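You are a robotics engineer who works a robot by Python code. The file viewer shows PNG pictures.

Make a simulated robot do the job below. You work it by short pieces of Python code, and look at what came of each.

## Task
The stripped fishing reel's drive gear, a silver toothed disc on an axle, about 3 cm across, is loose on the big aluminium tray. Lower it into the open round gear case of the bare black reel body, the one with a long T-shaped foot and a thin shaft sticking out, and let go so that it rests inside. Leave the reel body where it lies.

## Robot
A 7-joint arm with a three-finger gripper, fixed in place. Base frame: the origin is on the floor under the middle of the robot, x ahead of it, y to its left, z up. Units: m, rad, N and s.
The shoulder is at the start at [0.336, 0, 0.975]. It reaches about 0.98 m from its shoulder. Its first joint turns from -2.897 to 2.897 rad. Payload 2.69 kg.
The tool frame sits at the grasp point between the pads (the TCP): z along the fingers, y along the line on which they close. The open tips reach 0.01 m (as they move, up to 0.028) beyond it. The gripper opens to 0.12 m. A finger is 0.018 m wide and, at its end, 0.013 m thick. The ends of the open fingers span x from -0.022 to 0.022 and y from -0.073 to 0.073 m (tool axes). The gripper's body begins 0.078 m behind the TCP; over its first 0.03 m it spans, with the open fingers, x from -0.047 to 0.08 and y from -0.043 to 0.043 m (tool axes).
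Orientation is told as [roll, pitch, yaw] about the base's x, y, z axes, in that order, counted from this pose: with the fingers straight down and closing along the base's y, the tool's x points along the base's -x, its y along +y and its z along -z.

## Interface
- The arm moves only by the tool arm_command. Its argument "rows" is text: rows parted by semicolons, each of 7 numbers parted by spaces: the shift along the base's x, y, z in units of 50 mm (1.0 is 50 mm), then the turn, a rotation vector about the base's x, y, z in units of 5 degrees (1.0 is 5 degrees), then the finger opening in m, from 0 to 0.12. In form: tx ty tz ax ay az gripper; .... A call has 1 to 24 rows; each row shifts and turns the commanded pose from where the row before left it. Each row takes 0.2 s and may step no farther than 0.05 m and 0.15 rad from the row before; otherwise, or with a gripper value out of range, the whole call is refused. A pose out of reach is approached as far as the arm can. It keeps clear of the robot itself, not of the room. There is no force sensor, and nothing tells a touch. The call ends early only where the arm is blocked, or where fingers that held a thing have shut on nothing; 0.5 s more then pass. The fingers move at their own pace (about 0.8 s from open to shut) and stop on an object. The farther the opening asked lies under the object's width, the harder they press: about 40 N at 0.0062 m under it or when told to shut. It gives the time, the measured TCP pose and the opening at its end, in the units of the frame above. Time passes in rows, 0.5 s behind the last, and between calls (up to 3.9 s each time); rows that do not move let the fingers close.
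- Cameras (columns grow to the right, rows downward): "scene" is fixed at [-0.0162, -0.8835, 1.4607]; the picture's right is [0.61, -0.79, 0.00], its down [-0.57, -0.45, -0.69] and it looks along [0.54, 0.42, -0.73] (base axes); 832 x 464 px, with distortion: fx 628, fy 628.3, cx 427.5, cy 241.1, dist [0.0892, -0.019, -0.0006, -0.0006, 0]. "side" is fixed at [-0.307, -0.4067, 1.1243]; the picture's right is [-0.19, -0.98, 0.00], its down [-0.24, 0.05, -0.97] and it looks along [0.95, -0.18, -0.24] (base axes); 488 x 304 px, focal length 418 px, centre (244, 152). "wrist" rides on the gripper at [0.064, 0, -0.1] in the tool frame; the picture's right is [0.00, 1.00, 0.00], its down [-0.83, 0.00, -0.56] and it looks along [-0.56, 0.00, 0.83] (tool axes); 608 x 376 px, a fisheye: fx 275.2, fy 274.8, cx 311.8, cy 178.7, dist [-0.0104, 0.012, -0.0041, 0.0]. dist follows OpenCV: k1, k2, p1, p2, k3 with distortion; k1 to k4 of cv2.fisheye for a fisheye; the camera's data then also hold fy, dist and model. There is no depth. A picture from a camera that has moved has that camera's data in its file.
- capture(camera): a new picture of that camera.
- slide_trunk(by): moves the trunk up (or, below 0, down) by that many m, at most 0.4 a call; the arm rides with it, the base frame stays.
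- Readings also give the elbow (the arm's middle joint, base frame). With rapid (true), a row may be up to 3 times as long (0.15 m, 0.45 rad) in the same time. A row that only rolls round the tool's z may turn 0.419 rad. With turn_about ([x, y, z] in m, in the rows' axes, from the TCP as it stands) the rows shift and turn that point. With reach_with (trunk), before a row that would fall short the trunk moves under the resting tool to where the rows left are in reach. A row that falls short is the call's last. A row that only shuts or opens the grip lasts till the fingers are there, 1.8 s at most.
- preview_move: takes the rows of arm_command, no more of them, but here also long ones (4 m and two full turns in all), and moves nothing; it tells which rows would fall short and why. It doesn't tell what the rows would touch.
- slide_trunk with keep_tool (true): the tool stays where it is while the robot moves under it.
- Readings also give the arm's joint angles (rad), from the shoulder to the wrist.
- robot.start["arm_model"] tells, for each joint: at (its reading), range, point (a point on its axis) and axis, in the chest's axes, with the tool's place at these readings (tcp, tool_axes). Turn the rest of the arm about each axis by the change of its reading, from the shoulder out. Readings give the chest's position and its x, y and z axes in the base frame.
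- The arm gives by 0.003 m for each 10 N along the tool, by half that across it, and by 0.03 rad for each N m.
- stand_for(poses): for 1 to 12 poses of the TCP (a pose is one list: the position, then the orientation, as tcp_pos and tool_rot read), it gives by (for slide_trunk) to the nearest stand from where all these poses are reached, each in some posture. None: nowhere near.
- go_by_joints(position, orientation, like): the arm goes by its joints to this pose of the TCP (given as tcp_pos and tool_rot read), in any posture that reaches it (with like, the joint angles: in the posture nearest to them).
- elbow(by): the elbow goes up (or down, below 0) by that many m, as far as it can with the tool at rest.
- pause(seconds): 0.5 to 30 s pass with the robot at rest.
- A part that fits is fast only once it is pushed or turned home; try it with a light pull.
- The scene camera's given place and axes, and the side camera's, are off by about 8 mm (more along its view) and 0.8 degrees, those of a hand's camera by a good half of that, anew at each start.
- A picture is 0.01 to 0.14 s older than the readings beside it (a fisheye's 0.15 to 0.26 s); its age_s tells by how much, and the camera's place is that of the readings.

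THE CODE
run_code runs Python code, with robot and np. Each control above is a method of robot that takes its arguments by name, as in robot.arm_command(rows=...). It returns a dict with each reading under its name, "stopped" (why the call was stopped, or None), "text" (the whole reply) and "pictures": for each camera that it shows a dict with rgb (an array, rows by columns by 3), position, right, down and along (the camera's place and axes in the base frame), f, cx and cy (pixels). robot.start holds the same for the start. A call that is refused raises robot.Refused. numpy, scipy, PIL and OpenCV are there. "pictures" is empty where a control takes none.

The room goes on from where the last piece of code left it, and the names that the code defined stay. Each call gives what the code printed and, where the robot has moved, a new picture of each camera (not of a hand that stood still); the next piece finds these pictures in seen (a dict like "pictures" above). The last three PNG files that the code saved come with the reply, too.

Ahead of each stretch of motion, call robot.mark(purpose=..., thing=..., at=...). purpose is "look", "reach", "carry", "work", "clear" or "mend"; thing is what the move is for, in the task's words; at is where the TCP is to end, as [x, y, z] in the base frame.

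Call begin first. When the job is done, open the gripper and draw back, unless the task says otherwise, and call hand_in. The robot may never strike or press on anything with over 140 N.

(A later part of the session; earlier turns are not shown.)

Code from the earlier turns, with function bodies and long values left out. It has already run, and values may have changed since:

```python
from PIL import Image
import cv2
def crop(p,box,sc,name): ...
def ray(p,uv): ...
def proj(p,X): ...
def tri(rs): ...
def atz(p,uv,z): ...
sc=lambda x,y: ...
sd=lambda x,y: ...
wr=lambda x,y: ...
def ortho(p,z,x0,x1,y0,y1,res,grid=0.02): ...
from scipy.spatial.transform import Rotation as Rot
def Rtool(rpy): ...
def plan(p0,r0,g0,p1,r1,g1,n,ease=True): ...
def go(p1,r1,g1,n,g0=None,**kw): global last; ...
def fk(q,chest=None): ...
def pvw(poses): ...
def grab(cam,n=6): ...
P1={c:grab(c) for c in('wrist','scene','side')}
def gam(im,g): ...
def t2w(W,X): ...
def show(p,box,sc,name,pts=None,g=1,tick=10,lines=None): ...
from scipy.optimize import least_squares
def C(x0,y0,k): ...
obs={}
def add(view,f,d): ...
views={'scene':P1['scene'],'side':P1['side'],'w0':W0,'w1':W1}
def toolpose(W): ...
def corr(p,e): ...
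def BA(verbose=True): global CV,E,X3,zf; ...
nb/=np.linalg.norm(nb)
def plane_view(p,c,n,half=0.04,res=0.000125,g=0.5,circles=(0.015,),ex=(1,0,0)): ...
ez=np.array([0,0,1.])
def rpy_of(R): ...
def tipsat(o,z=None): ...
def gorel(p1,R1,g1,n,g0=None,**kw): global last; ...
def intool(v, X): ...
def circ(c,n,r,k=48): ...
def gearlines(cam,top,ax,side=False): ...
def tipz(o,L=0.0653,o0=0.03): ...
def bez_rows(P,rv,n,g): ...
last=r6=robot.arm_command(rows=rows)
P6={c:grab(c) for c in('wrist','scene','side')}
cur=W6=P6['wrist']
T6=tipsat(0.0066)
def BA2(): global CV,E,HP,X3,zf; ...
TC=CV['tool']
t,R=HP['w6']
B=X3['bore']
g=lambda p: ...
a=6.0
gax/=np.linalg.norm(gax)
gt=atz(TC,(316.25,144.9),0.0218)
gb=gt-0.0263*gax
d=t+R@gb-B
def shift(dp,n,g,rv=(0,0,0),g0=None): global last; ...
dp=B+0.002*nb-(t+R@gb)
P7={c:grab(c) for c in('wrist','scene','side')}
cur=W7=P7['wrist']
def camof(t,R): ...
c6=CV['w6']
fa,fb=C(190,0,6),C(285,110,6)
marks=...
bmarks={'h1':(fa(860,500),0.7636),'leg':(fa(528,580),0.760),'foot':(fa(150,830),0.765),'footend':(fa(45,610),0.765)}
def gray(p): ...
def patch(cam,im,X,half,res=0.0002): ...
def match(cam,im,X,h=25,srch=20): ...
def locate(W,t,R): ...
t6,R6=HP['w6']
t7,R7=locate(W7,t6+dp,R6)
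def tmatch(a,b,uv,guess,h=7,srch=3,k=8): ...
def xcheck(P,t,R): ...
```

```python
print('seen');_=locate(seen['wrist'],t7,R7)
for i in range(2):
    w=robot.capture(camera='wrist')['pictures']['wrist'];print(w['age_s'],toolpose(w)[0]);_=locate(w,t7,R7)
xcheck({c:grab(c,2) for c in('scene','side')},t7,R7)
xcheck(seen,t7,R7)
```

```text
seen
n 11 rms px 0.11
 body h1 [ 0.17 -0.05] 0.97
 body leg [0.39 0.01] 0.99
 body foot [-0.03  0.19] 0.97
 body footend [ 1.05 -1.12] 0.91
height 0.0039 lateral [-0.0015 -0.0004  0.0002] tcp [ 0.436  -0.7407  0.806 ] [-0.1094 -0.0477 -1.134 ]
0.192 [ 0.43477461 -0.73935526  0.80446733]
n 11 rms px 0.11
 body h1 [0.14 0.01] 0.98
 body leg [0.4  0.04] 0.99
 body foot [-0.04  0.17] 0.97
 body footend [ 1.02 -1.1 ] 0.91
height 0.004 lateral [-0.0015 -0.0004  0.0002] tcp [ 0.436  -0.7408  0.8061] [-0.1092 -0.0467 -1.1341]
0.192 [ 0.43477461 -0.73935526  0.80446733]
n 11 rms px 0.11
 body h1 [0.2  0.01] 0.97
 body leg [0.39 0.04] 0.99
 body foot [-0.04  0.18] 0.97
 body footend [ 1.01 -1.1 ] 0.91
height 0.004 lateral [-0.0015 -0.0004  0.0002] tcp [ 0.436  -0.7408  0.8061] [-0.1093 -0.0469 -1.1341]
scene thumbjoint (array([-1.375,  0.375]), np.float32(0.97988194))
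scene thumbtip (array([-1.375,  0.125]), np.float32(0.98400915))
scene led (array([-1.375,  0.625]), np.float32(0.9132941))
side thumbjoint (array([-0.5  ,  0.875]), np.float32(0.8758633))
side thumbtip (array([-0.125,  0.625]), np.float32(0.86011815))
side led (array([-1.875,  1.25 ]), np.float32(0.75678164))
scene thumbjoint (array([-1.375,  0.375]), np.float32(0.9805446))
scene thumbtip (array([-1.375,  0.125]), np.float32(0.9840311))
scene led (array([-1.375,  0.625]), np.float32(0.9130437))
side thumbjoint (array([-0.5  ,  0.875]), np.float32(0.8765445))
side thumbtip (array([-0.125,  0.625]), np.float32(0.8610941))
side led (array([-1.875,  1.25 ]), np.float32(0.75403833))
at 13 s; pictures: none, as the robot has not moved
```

```python
last=r7b=robot.pause(seconds=0.5);print(r7b['text'])
P7b={c:grab(c) for c in('wrist','scene','side')}
t7b,R7b=locate(P7b['wrist'],t7,R7)
xcheck(P7b,t7b,R7b)
print('vs old estimate');xcheck(P7b,t7,R7)
```

```text
time_s: 13.3
tcp_pos: [0.4357, -0.7399, 0.805]
tool_rot: [-0.112, -0.049, -1.136]
opening: 0.0067
joint angles: [1.276, 1.23, -0.494, 0.6, 0.387, 1.288, -0.391]
elbow: [0.4288, -0.369, 1.0736]
trunk travel left (down, up): [-0.271, 0.315]
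chest position: [0.3379, -0.0021, 0.9728]
chest axes: [[1.0, 0.0, -0.001], [0.0, 1.0, 0.0013], [0.001, -0.0013, 1.0]]
n 11 rms px 0.13
 body h1 [-0.16  0.12] 0.98
 body leg [ 1.03 -0.49] 0.97
 body foot [-0.22  0.37] 0.96
 body footend [ 1.55 -1.01] 0.92
height 0.0023 lateral [-0.001  -0.0005  0.0002] tcp [ 0.4355 -0.7402  0.8045] [-0.11   -0.0481 -1.1342]
scene thumbjoint (array([-1.125, -0.375]), np.float32(0.9802172))
scene thumbtip (array([-1.   , -0.625]), np.float32(0.9778425))
scene led (array([-1.  , -0.25]), np.float32(0.9177368))
side thumbjoint (array([-0.5  ,  0.375]), np.float32(0.8823995))
side thumbtip (array([-0.5  ,  0.125]), np.float32(0.8808893))
side led (array([-1.75,  0.5 ]), np.float32(0.8131197))
vs old estimate
scene thumbjoint (array([-2.   ,  0.375]), np.float32(0.9798765))
scene thumbtip (array([-1.875,  0.125]), np.float32(0.97750485))
scene led (array([-2.   ,  0.625]), np.float32(0.9176832))
side thumbjoint (array([-0.75 ,  1.125]), np.float32(0.8823413))
side thumbtip (array([-0.75,  1.  ]), np.float32(0.8811526))
side led (array([-2.125,  1.375]), np.float32(0.8128981))
at 13 s; pictures: scene, wrist, side
```

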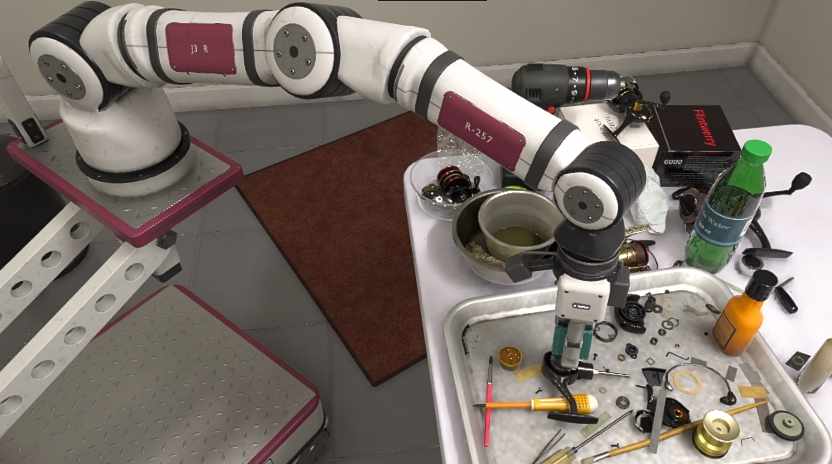

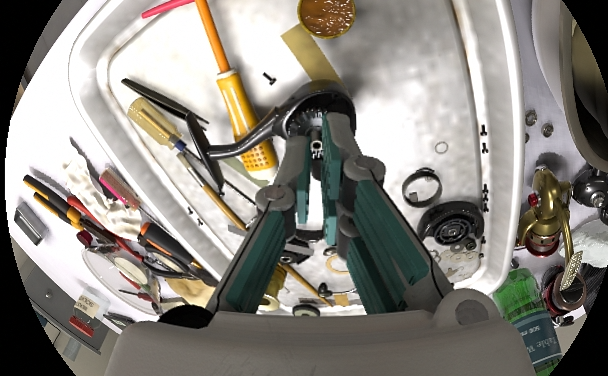

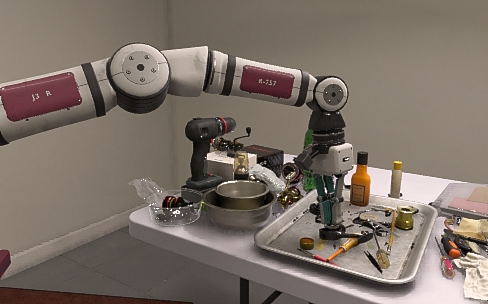

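```python
W7b=P7b['wrist'];views['w7']=W7b
cam7=camof(t7b,R7b)
for k in ('tapeA','screw1','thinring','h1'):
    X=atz(c6,obs[k]['w6'],X3[k][2]);u,q=match(cam7,gray(W7b),X,h=22);obs[k]['w7']=tuple(u);print(k,u.round(2),q)
show(W7b,(285,0,370,50),8,'a.png',proj(cam7,X3['grease']),0.9,lines=[(proj(cam7,circ(X3['grease'],ez,0.015)),(255,0,0))])
Image.fromarray(np.hstack([show(P7b['scene'],(540,340,595,385),15,None,pp,0.5,lines=l) for l,pp in ((None,None),(gearlines(CV['scene'],t7b+R7b@gt,R7b@gax,1)+[(proj(CV['scene'],[B,B+0.02*nb]),(0,255,0))],proj(CV['scene'],t7b+T6@R7b.T)))])).save('c.png')
Image.fromarray(np.hstack([show(P7b['side'],(315,210,350,245),22,None,None,0.5,lines=l) for l in(None,gearlines(CV['side'],t7b+R7b@gt,R7b@gax,1)+[(proj(CV['side'],[B,B+0.02*nb]),(0,255,0))])])).save('b.png')
```

```text
tapeA [279.74  35.59] 0.99522066
screw1 [269.37  78.08] 0.9891433
thinring [441.22 147.09] 0.9550118
h1 [335.61  95.28] 0.98292327
at 13 s; pictures: a.png, c.png, b.png
```

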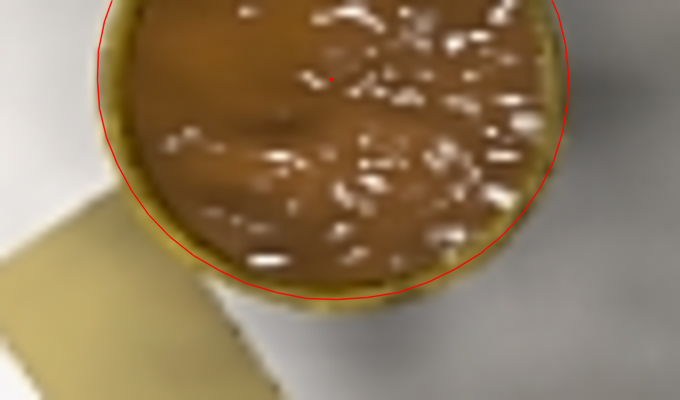

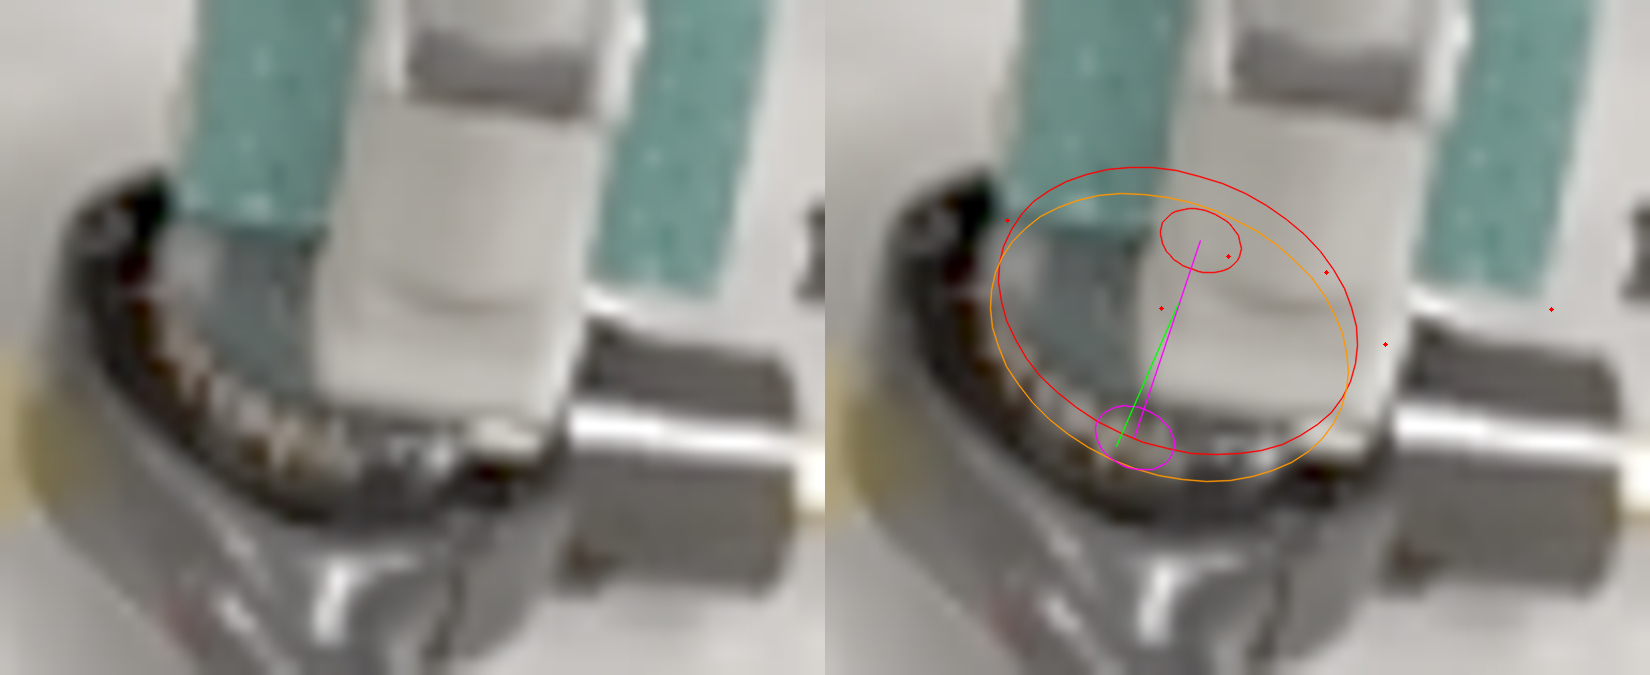

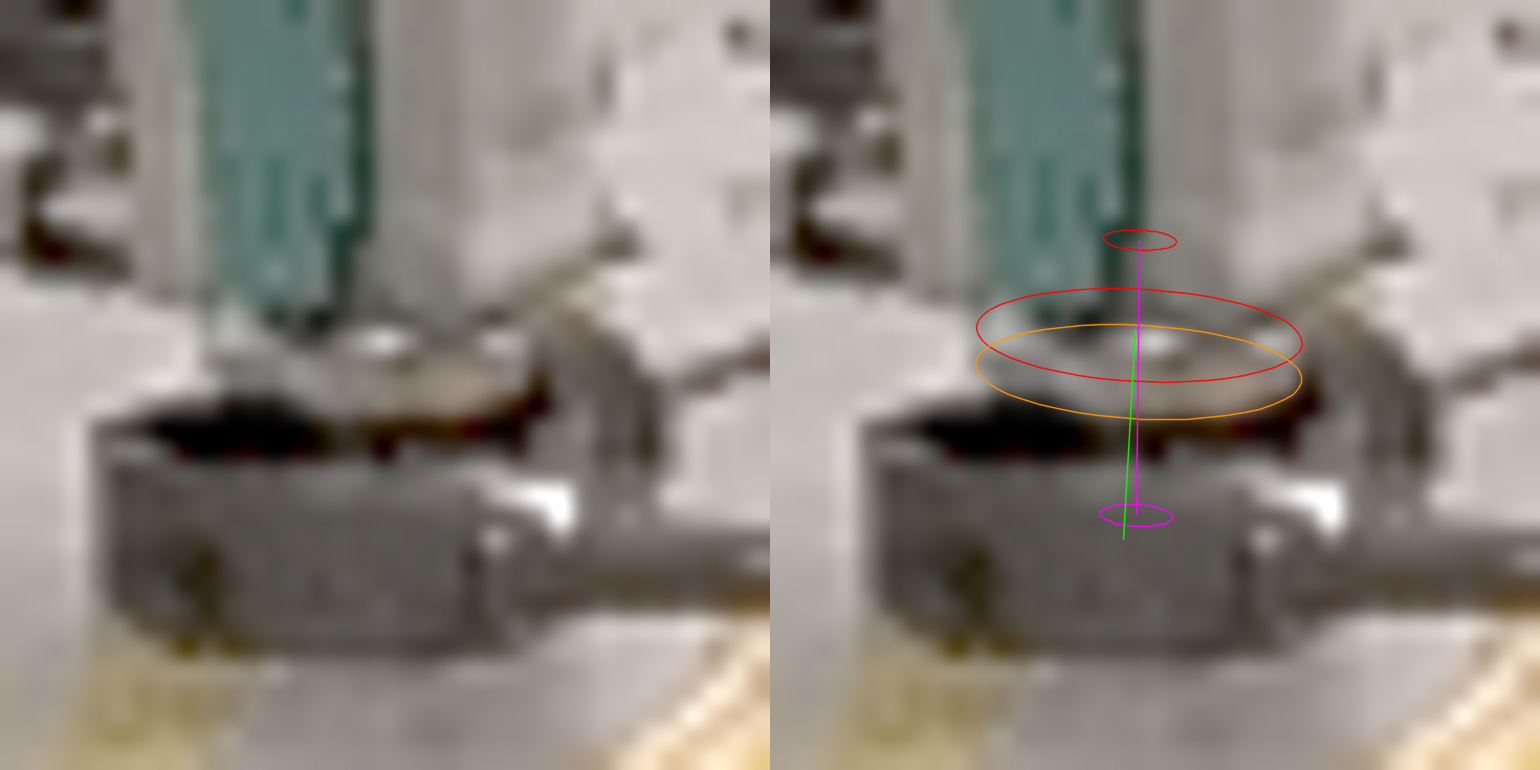

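```python
a=7.5;gax=np.array([-np.sin(np.radians(a)),0.002,-np.cos(np.radians(a))]);gax/=np.linalg.norm(gax)
gt=atz(TC,(316.25,144.9),0.0213);gb=gt-0.0263*gax
d=t7b+R7b@gb-B;print(d@nb,R7b.T@(d-(d@nb)*nb))
dp=B-0.0025*nb-(t7b+R7b@gb)
robot.mark(purpose="carry",thing="the drive gear",at=[float(v) for v in np.array(last['tcp_pos'])+dp])
r8=shift(dp,4,0.002)
last=r8b=robot.pause(seconds=0.5);print(r8b['text'])
P8={c:grab(c) for c in('wrist','scene','side')}
t8,R8=locate(P8['wrist'],t7b+dp,R7b)
def gearslip(W): print('gear in hand',tmatch(W7b,W,(316.2,144.9),(316.2,144.9),h=5),tmatch(W7b,W,(312,114),(312,114),h=5))
def bodymove(P):
    for nm,uv in (('shafttip',(627,375)),('footL',(550,415)),('footR',(596,421)),('leg',(568,397)),('neck',(591,371)),('screwdriver',(534,404))):
        print(' ',nm,tmatch(P1['scene'],P['scene'],uv,uv,h=5,srch=6))
gearslip(P8['wrist']);bodymove(P8)
Image.fromarray(np.hstack([show(p['wrist'],(270,80,370,170),8,None,None,0.55) for p in(P7b,P8)])).save('a.png')
Image.fromarray(np.hstack([show(p['side'],(312,205,362,245),16,None,None,0.55) for p in(P7b,P8)])).save('b.png')
Image.fromarray(np.hstack([show(p['scene'],(535,335,605,400),12,None,None,0.55) for p in(P7b,P8)])).save('c.png')
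```

```text
0.0027398214793285577 [-0.00001249 -0.00041297  0.00000515]
shift [-0.0004  0.0005 -0.0052]
time_s: 14.4
tcp_pos: [0.4356, -0.7403, 0.7987]
tool_rot: [-0.111, -0.049, -1.138]
opening: 0.0067
joint angles: [1.272, 1.232, -0.492, 0.613, 0.387, 1.274, -0.393]
elbow: [0.4324, -0.3694, 1.0724]
joints allow a turn about the tool's z of: [3.491, -2.793]
trunk travel left (down, up): [-0.271, 0.315]
chest position: [0.3379, -0.0021, 0.9728]
chest axes: [[1.0, 0.0, -0.001], [0.0, 1.0, 0.0013], [0.001, -0.0013, 1.0]] None
time_s: 14.9
tcp_pos: [0.4357, -0.7403, 0.7987]
tool_rot: [-0.11, -0.048, -1.136]
opening: 0.0067
joint angles: [1.272, 1.232, -0.492, 0.613, 0.387, 1.274, -0.393]
elbow: [0.4324, -0.3694, 1.0724]
trunk travel left (down, up): [-0.271, 0.315]
chest position: [0.3379, -0.0021, 0.9728]
chest axes: [[1.0, 0.0, -0.001], [0.0, 1.0, 0.0013], [0.001, -0.0013, 1.0]]
n 11 rms px 0.2
 body h1 [-0.03 -0.54] 0.97
 body leg [ 0.65 -0.75] 0.98
 body foot [-0.01  0.06] 0.92
 body footend [ 1.16 -2.28] 0.92
height -0.0026 lateral [-0.      0.0004  0.    ] tcp [ 0.4355 -0.7396  0.7991] [-0.1098 -0.0476 -1.1343]
gear in hand (array([0., 0.]), np.float32(0.9892217)) (array([0., 0.]), np.float32(0.89180356))
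  shafttip (array([-0.125,  0.   ]), np.float32(0.9744288))
  footL (array([-0.375,  0.   ]), np.float32(0.994285))
  footR (array([-0.375,  0.   ]), np.float32(0.998168))
  leg (array([-0.75, -0.75]), np.float32(0.96023864))
  neck (array([-0.125,  0.   ]), np.float32(0.99703515))
  screwdriver (array([0., 0.]), np.float32(0.99862975))
at 15 s; pictures: scene, wrist, side, a.png, b.png, c.png
```

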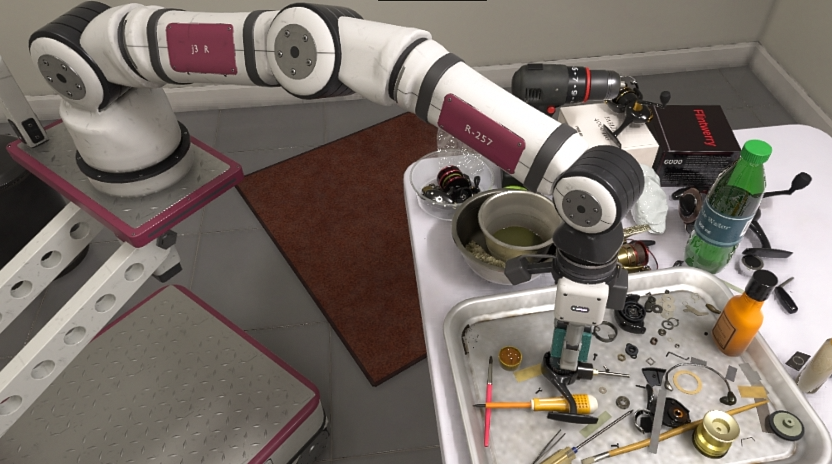

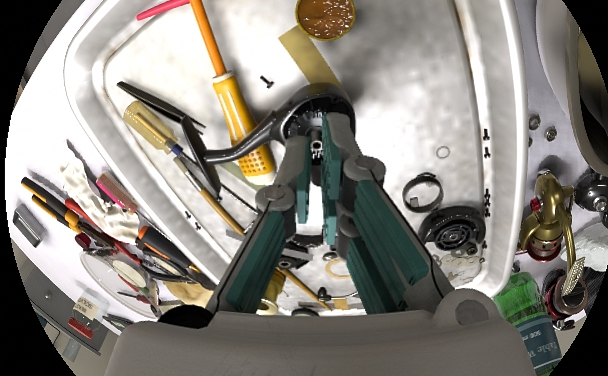

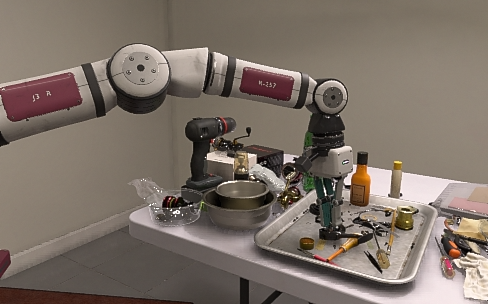

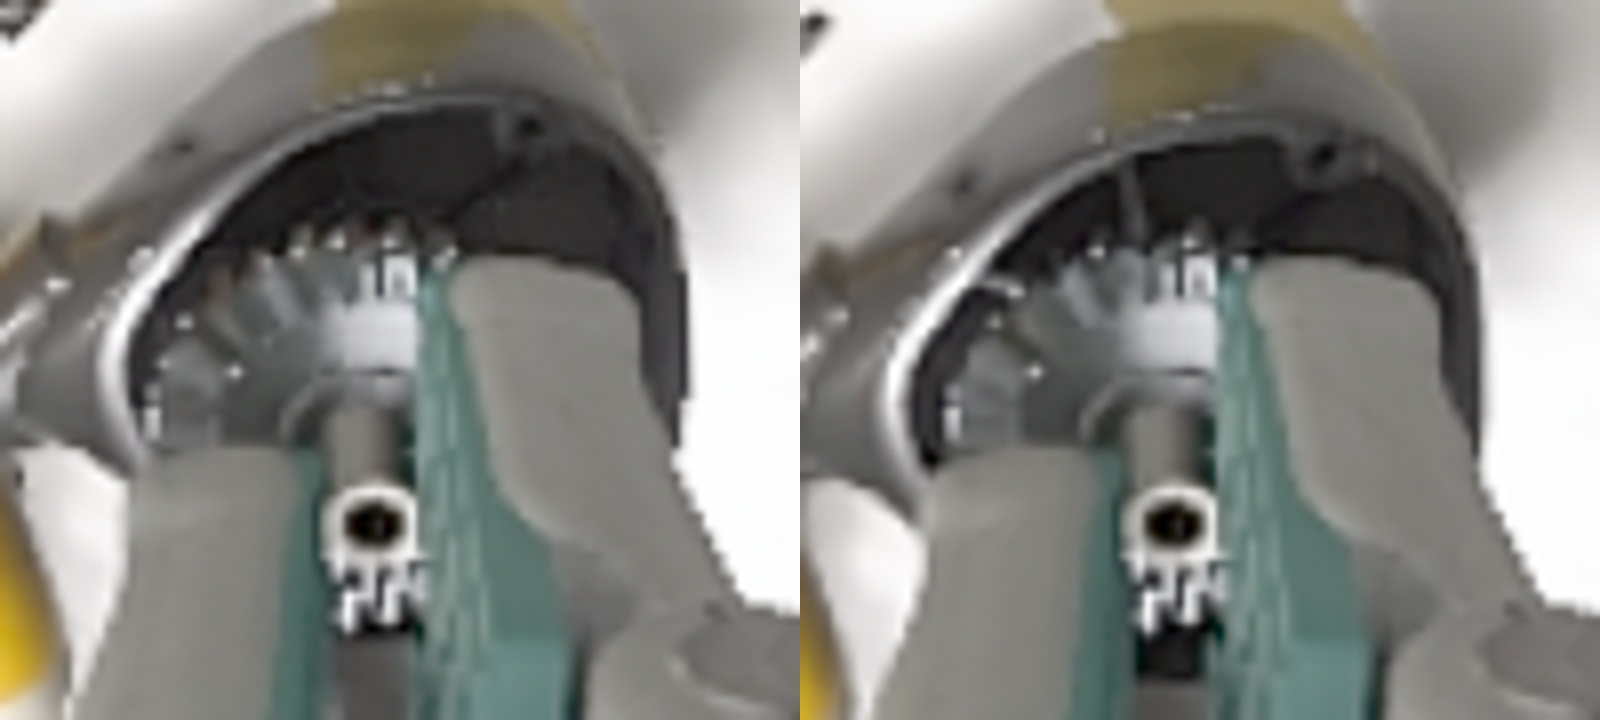

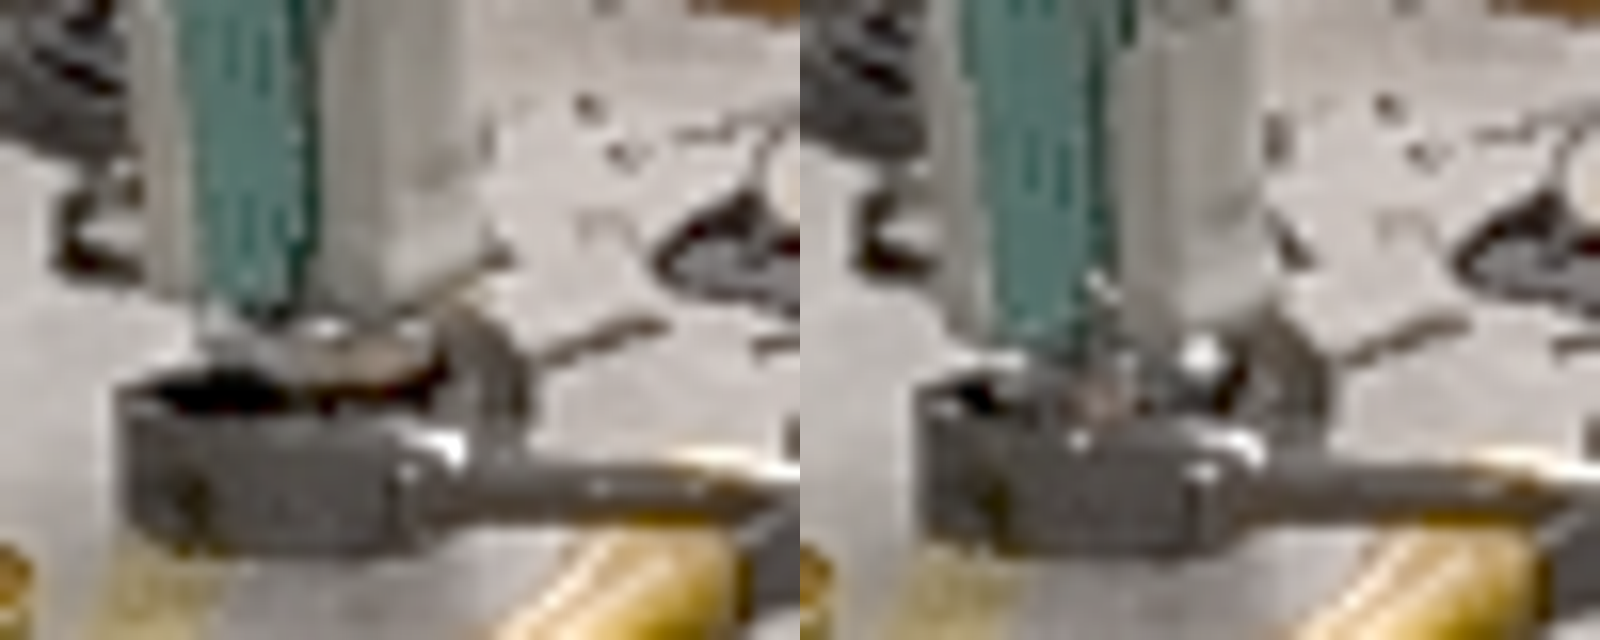

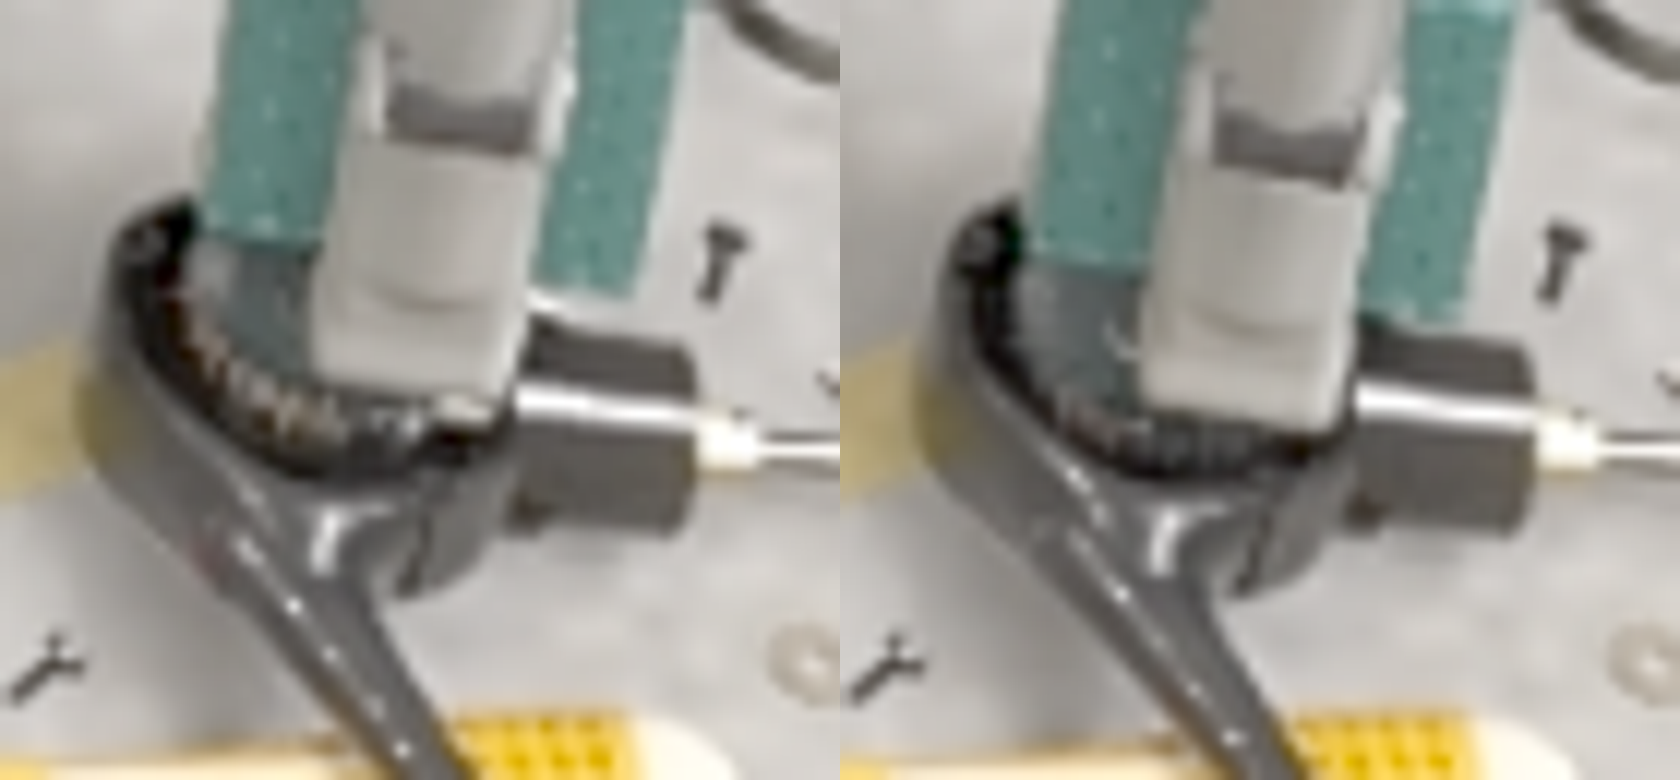

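```python
dp=-0.0036*nb+R8@np.array([-0.0002,-0.0003,0])
robot.mark(purpose="carry",thing="the drive gear",at=[float(v) for v in np.array(last['tcp_pos'])+dp])
r9=shift(dp,3,0.002)
last=r9b=robot.pause(seconds=0.5)
P9={c:grab(c) for c in('wrist','scene','side')}
t9,R9=locate(P9['wrist'],t8+dp,R8)
gearslip(P9['wrist']);bodymove(P9)
Image.fromarray(np.hstack([show(p['wrist'],(270,80,370,170),8,None,None,0.55) for p in(P8,P9)])).save('a.png')
Image.fromarray(np.hstack([show(p['side'],(312,205,362,245),16,None,None,0.55) for p in(P8,P9)])).save('b.png')
Image.fromarray(np.hstack([show(p['scene'],(535,335,605,400),12,None,None,0.55) for p in(P8,P9)])).save('c.png')
```

```text
shift [-0.0007 -0.0001 -0.0035]
time_s: 15.8
tcp_pos: [0.4347, -0.7389, 0.7953]
tool_rot: [-0.111, -0.049, -1.138]
opening: 0.0067
joint angles: [1.272, 1.234, -0.49, 0.618, 0.387, 1.267, -0.394]
elbow: [0.4311, -0.3686, 1.0715]
joints allow a turn about the tool's z of: [3.491, -2.793]
trunk travel left (down, up): [-0.271, 0.315]
chest position: [0.3379, -0.0021, 0.9728]
chest axes: [[1.0, 0.0, -0.001], [0.0, 1.0, 0.0013], [0.001, -0.0013, 1.0]] None
n 11 rms px 0.17
 body h1 [-0.08 -1.24] 0.93
 body leg [ 0.45 -1.33] 0.98
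 body foot [-0.45 -0.47] 0.95
 body footend [ 1.08 -2.99] 0.9
height -0.0062 lateral [-0.0001  0.0001  0.    ] tcp [ 0.4347 -0.7396  0.7956] [-0.1087 -0.047  -1.1342]
gear in hand (array([0., 0.]), np.float32(0.99049526)) (array([0.   , 0.125]), np.float32(0.8883898))
  shafttip (array([0.5, 0. ]), np.float32(0.8987904))
  footL (array([-0.5,  0. ]), np.float32(0.9961379))
  footR (array([-0.5,  0. ]), np.float32(0.99647576))
  leg (array([0. , 0.5]), np.float32(0.95513654))
  neck (array([-0.25 , -0.125]), np.float32(0.99188244))
  screwdriver (array([0., 0.]), np.float32(0.99780226))
at 16 s; pictures: scene, wrist, side, a.png, b.png, c.png
```

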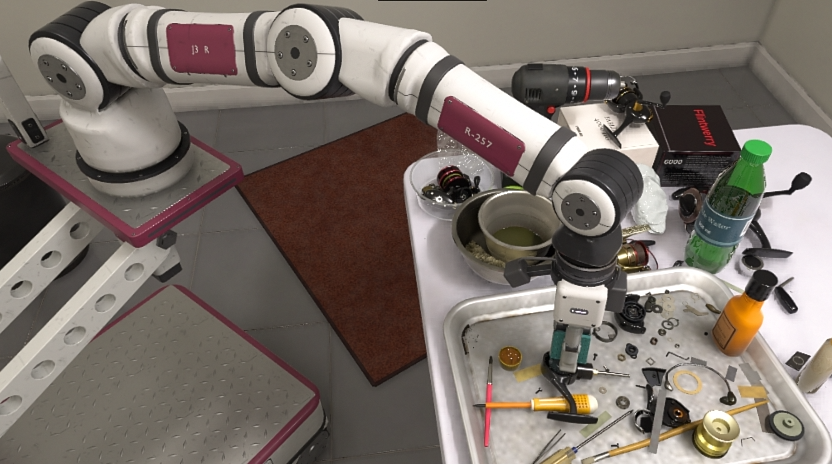

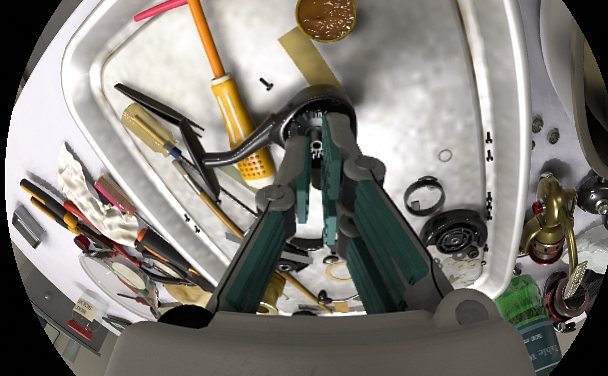

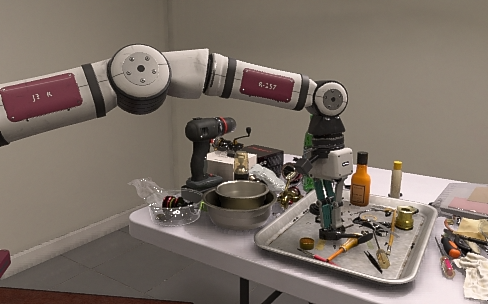

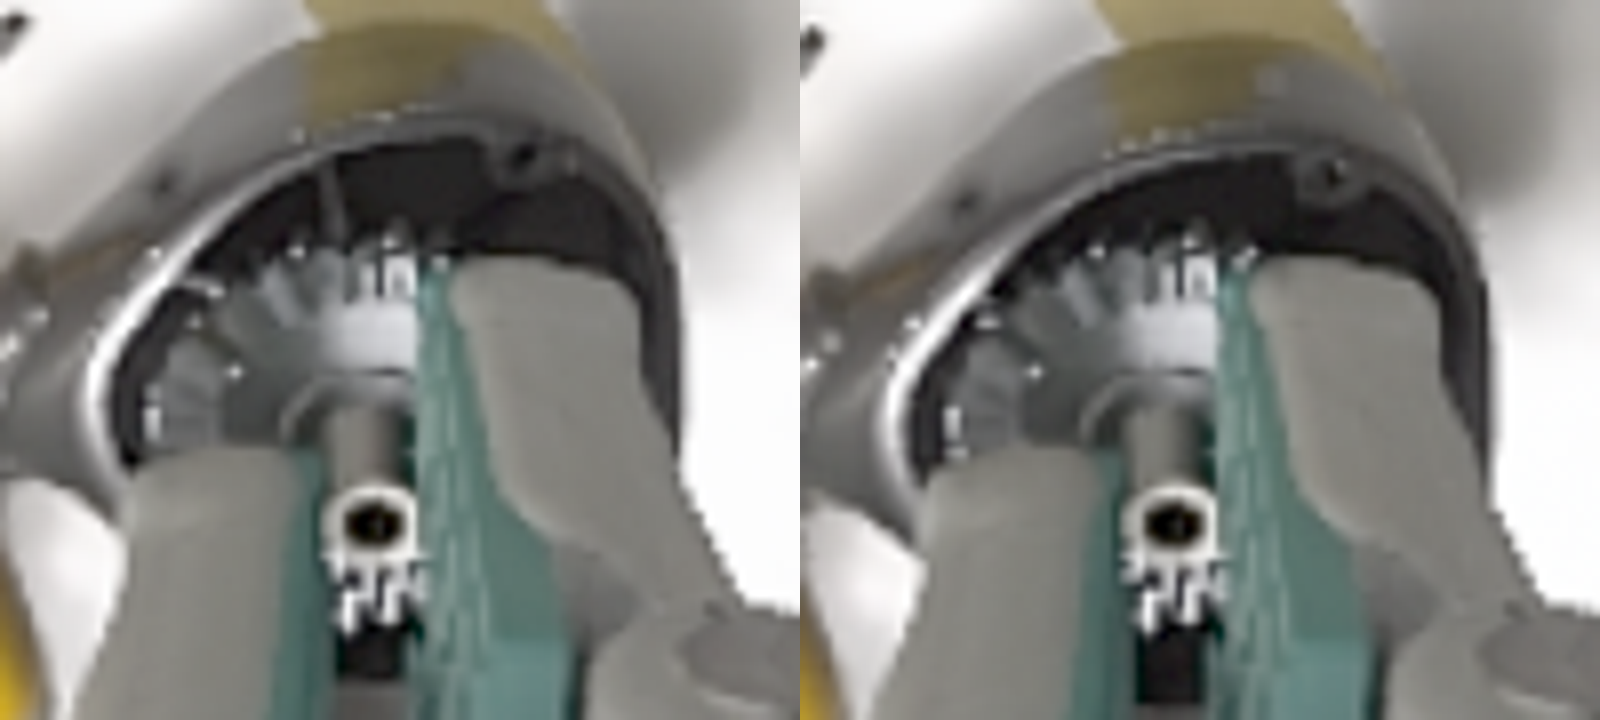

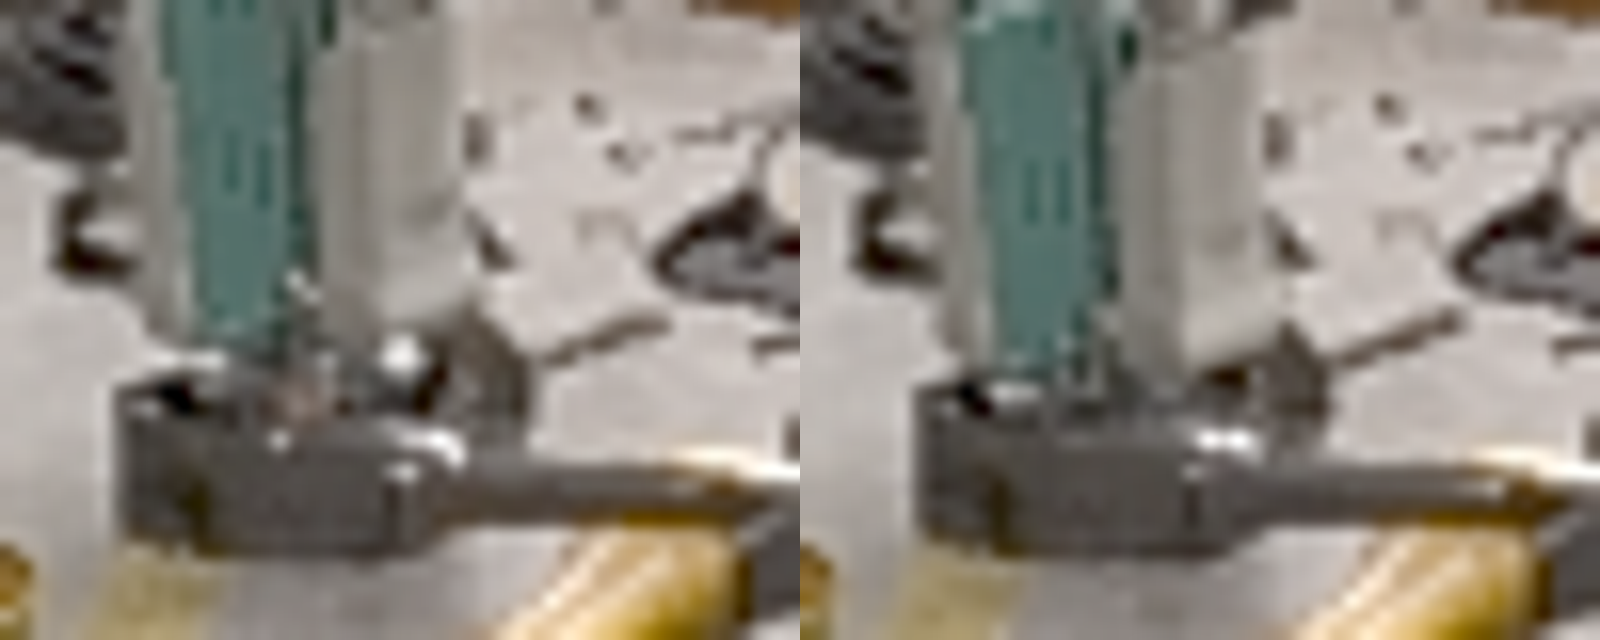

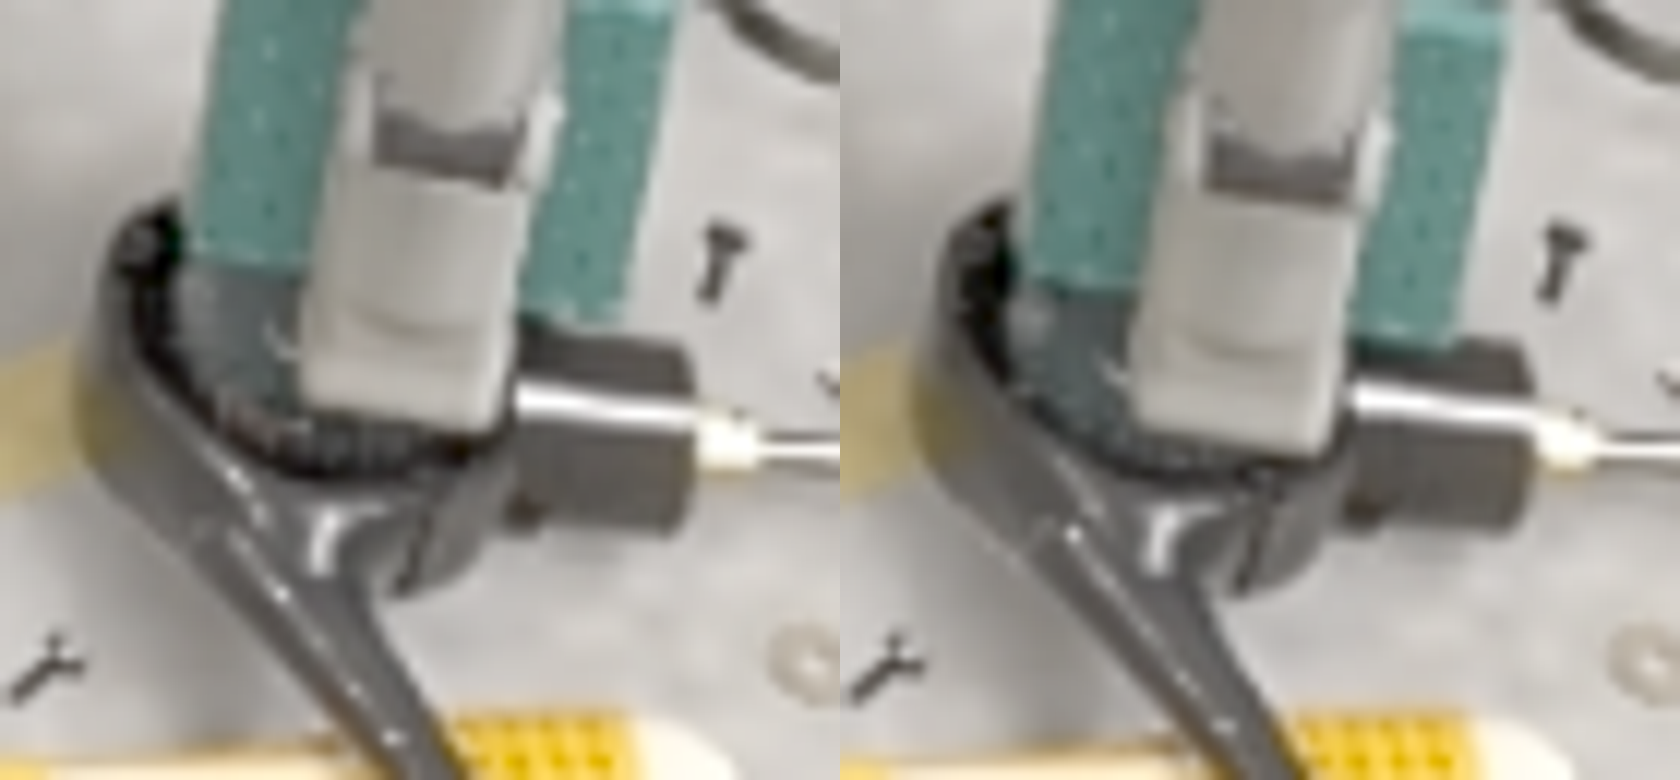

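```python
pend=np.array([0.43,-0.66,0.90])
robot.mark(purpose="clear",thing="the drive gear",at=[float(v) for v in pend])
last=robot.arm_command(rows="0 0 0.005 0 0 0 0.010; 0 0 0.005 0 0 0 0.018; 0 0 0 0 0 0 0.018")
print(last['text'],last['stopped'])
P10={c:grab(c) for c in('wrist','scene','side')}
t10,R10=locate(P10['wrist'],t9,R9)
bodymove(P10)
Image.fromarray(np.hstack([show(p['wrist'],(270,80,370,170),8,None,None,0.55) for p in(P9,P10)])).save('a.png')
Image.fromarray(np.hstack([show(p['side'],(312,205,362,245),16,None,None,0.55) for p in(P9,P10)])).save('b.png')
Image.fromarray(np.hstack([show(p['scene'],(535,335,605,400),12,None,None,0.55) for p in(P9,P10)])).save('c.png')
```

```text
time_s: 17.1
tcp_pos: [0.4363, -0.7383, 0.7971]
tool_rot: [-0.112, -0.048, -1.135]
opening: 0.0176
joint angles: [1.274, 1.236, -0.492, 0.611, 0.386, 1.272, -0.394]
elbow: [0.4307, -0.3679, 1.0728]
joints allow a turn about the tool's z of: [3.491, -2.793]
trunk travel left (down, up): [-0.271, 0.315]
chest position: [0.3379, -0.0021, 0.9728]
chest axes: [[1.0, 0.0, -0.001], [0.0, 1.0, 0.0013], [0.001, -0.0013, 1.0]] None
n 11 rms px 0.16
 body h1 [ 0.61 -1.29] 0.75
 body leg [ 0.44 -1.28] 0.99
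 body foot [-0.24 -0.37] 0.94
 body footend [ 1.23 -2.98] 0.91
height -0.0063 lateral [ 0.0005 -0.0003 -0.0001] tcp [ 0.4342 -0.7393  0.7956] [-0.1092 -0.0449 -1.1341]
  shafttip (array([ 0.5  , -0.125]), np.float32(0.9156978))
  footL (array([-0.625,  0.   ]), np.float32(0.9962807))
  footR (array([-0.5  , -0.125]), np.float32(0.9967228))
  leg (array([0. , 0.5]), np.float32(0.9566948))
  neck (array([-0.125, -0.125]), np.float32(0.9896101))
  screwdriver (array([0., 0.]), np.float32(0.9977762))
at 17 s; pictures: scene, wrist, side, a.png, b.png, c.png
```

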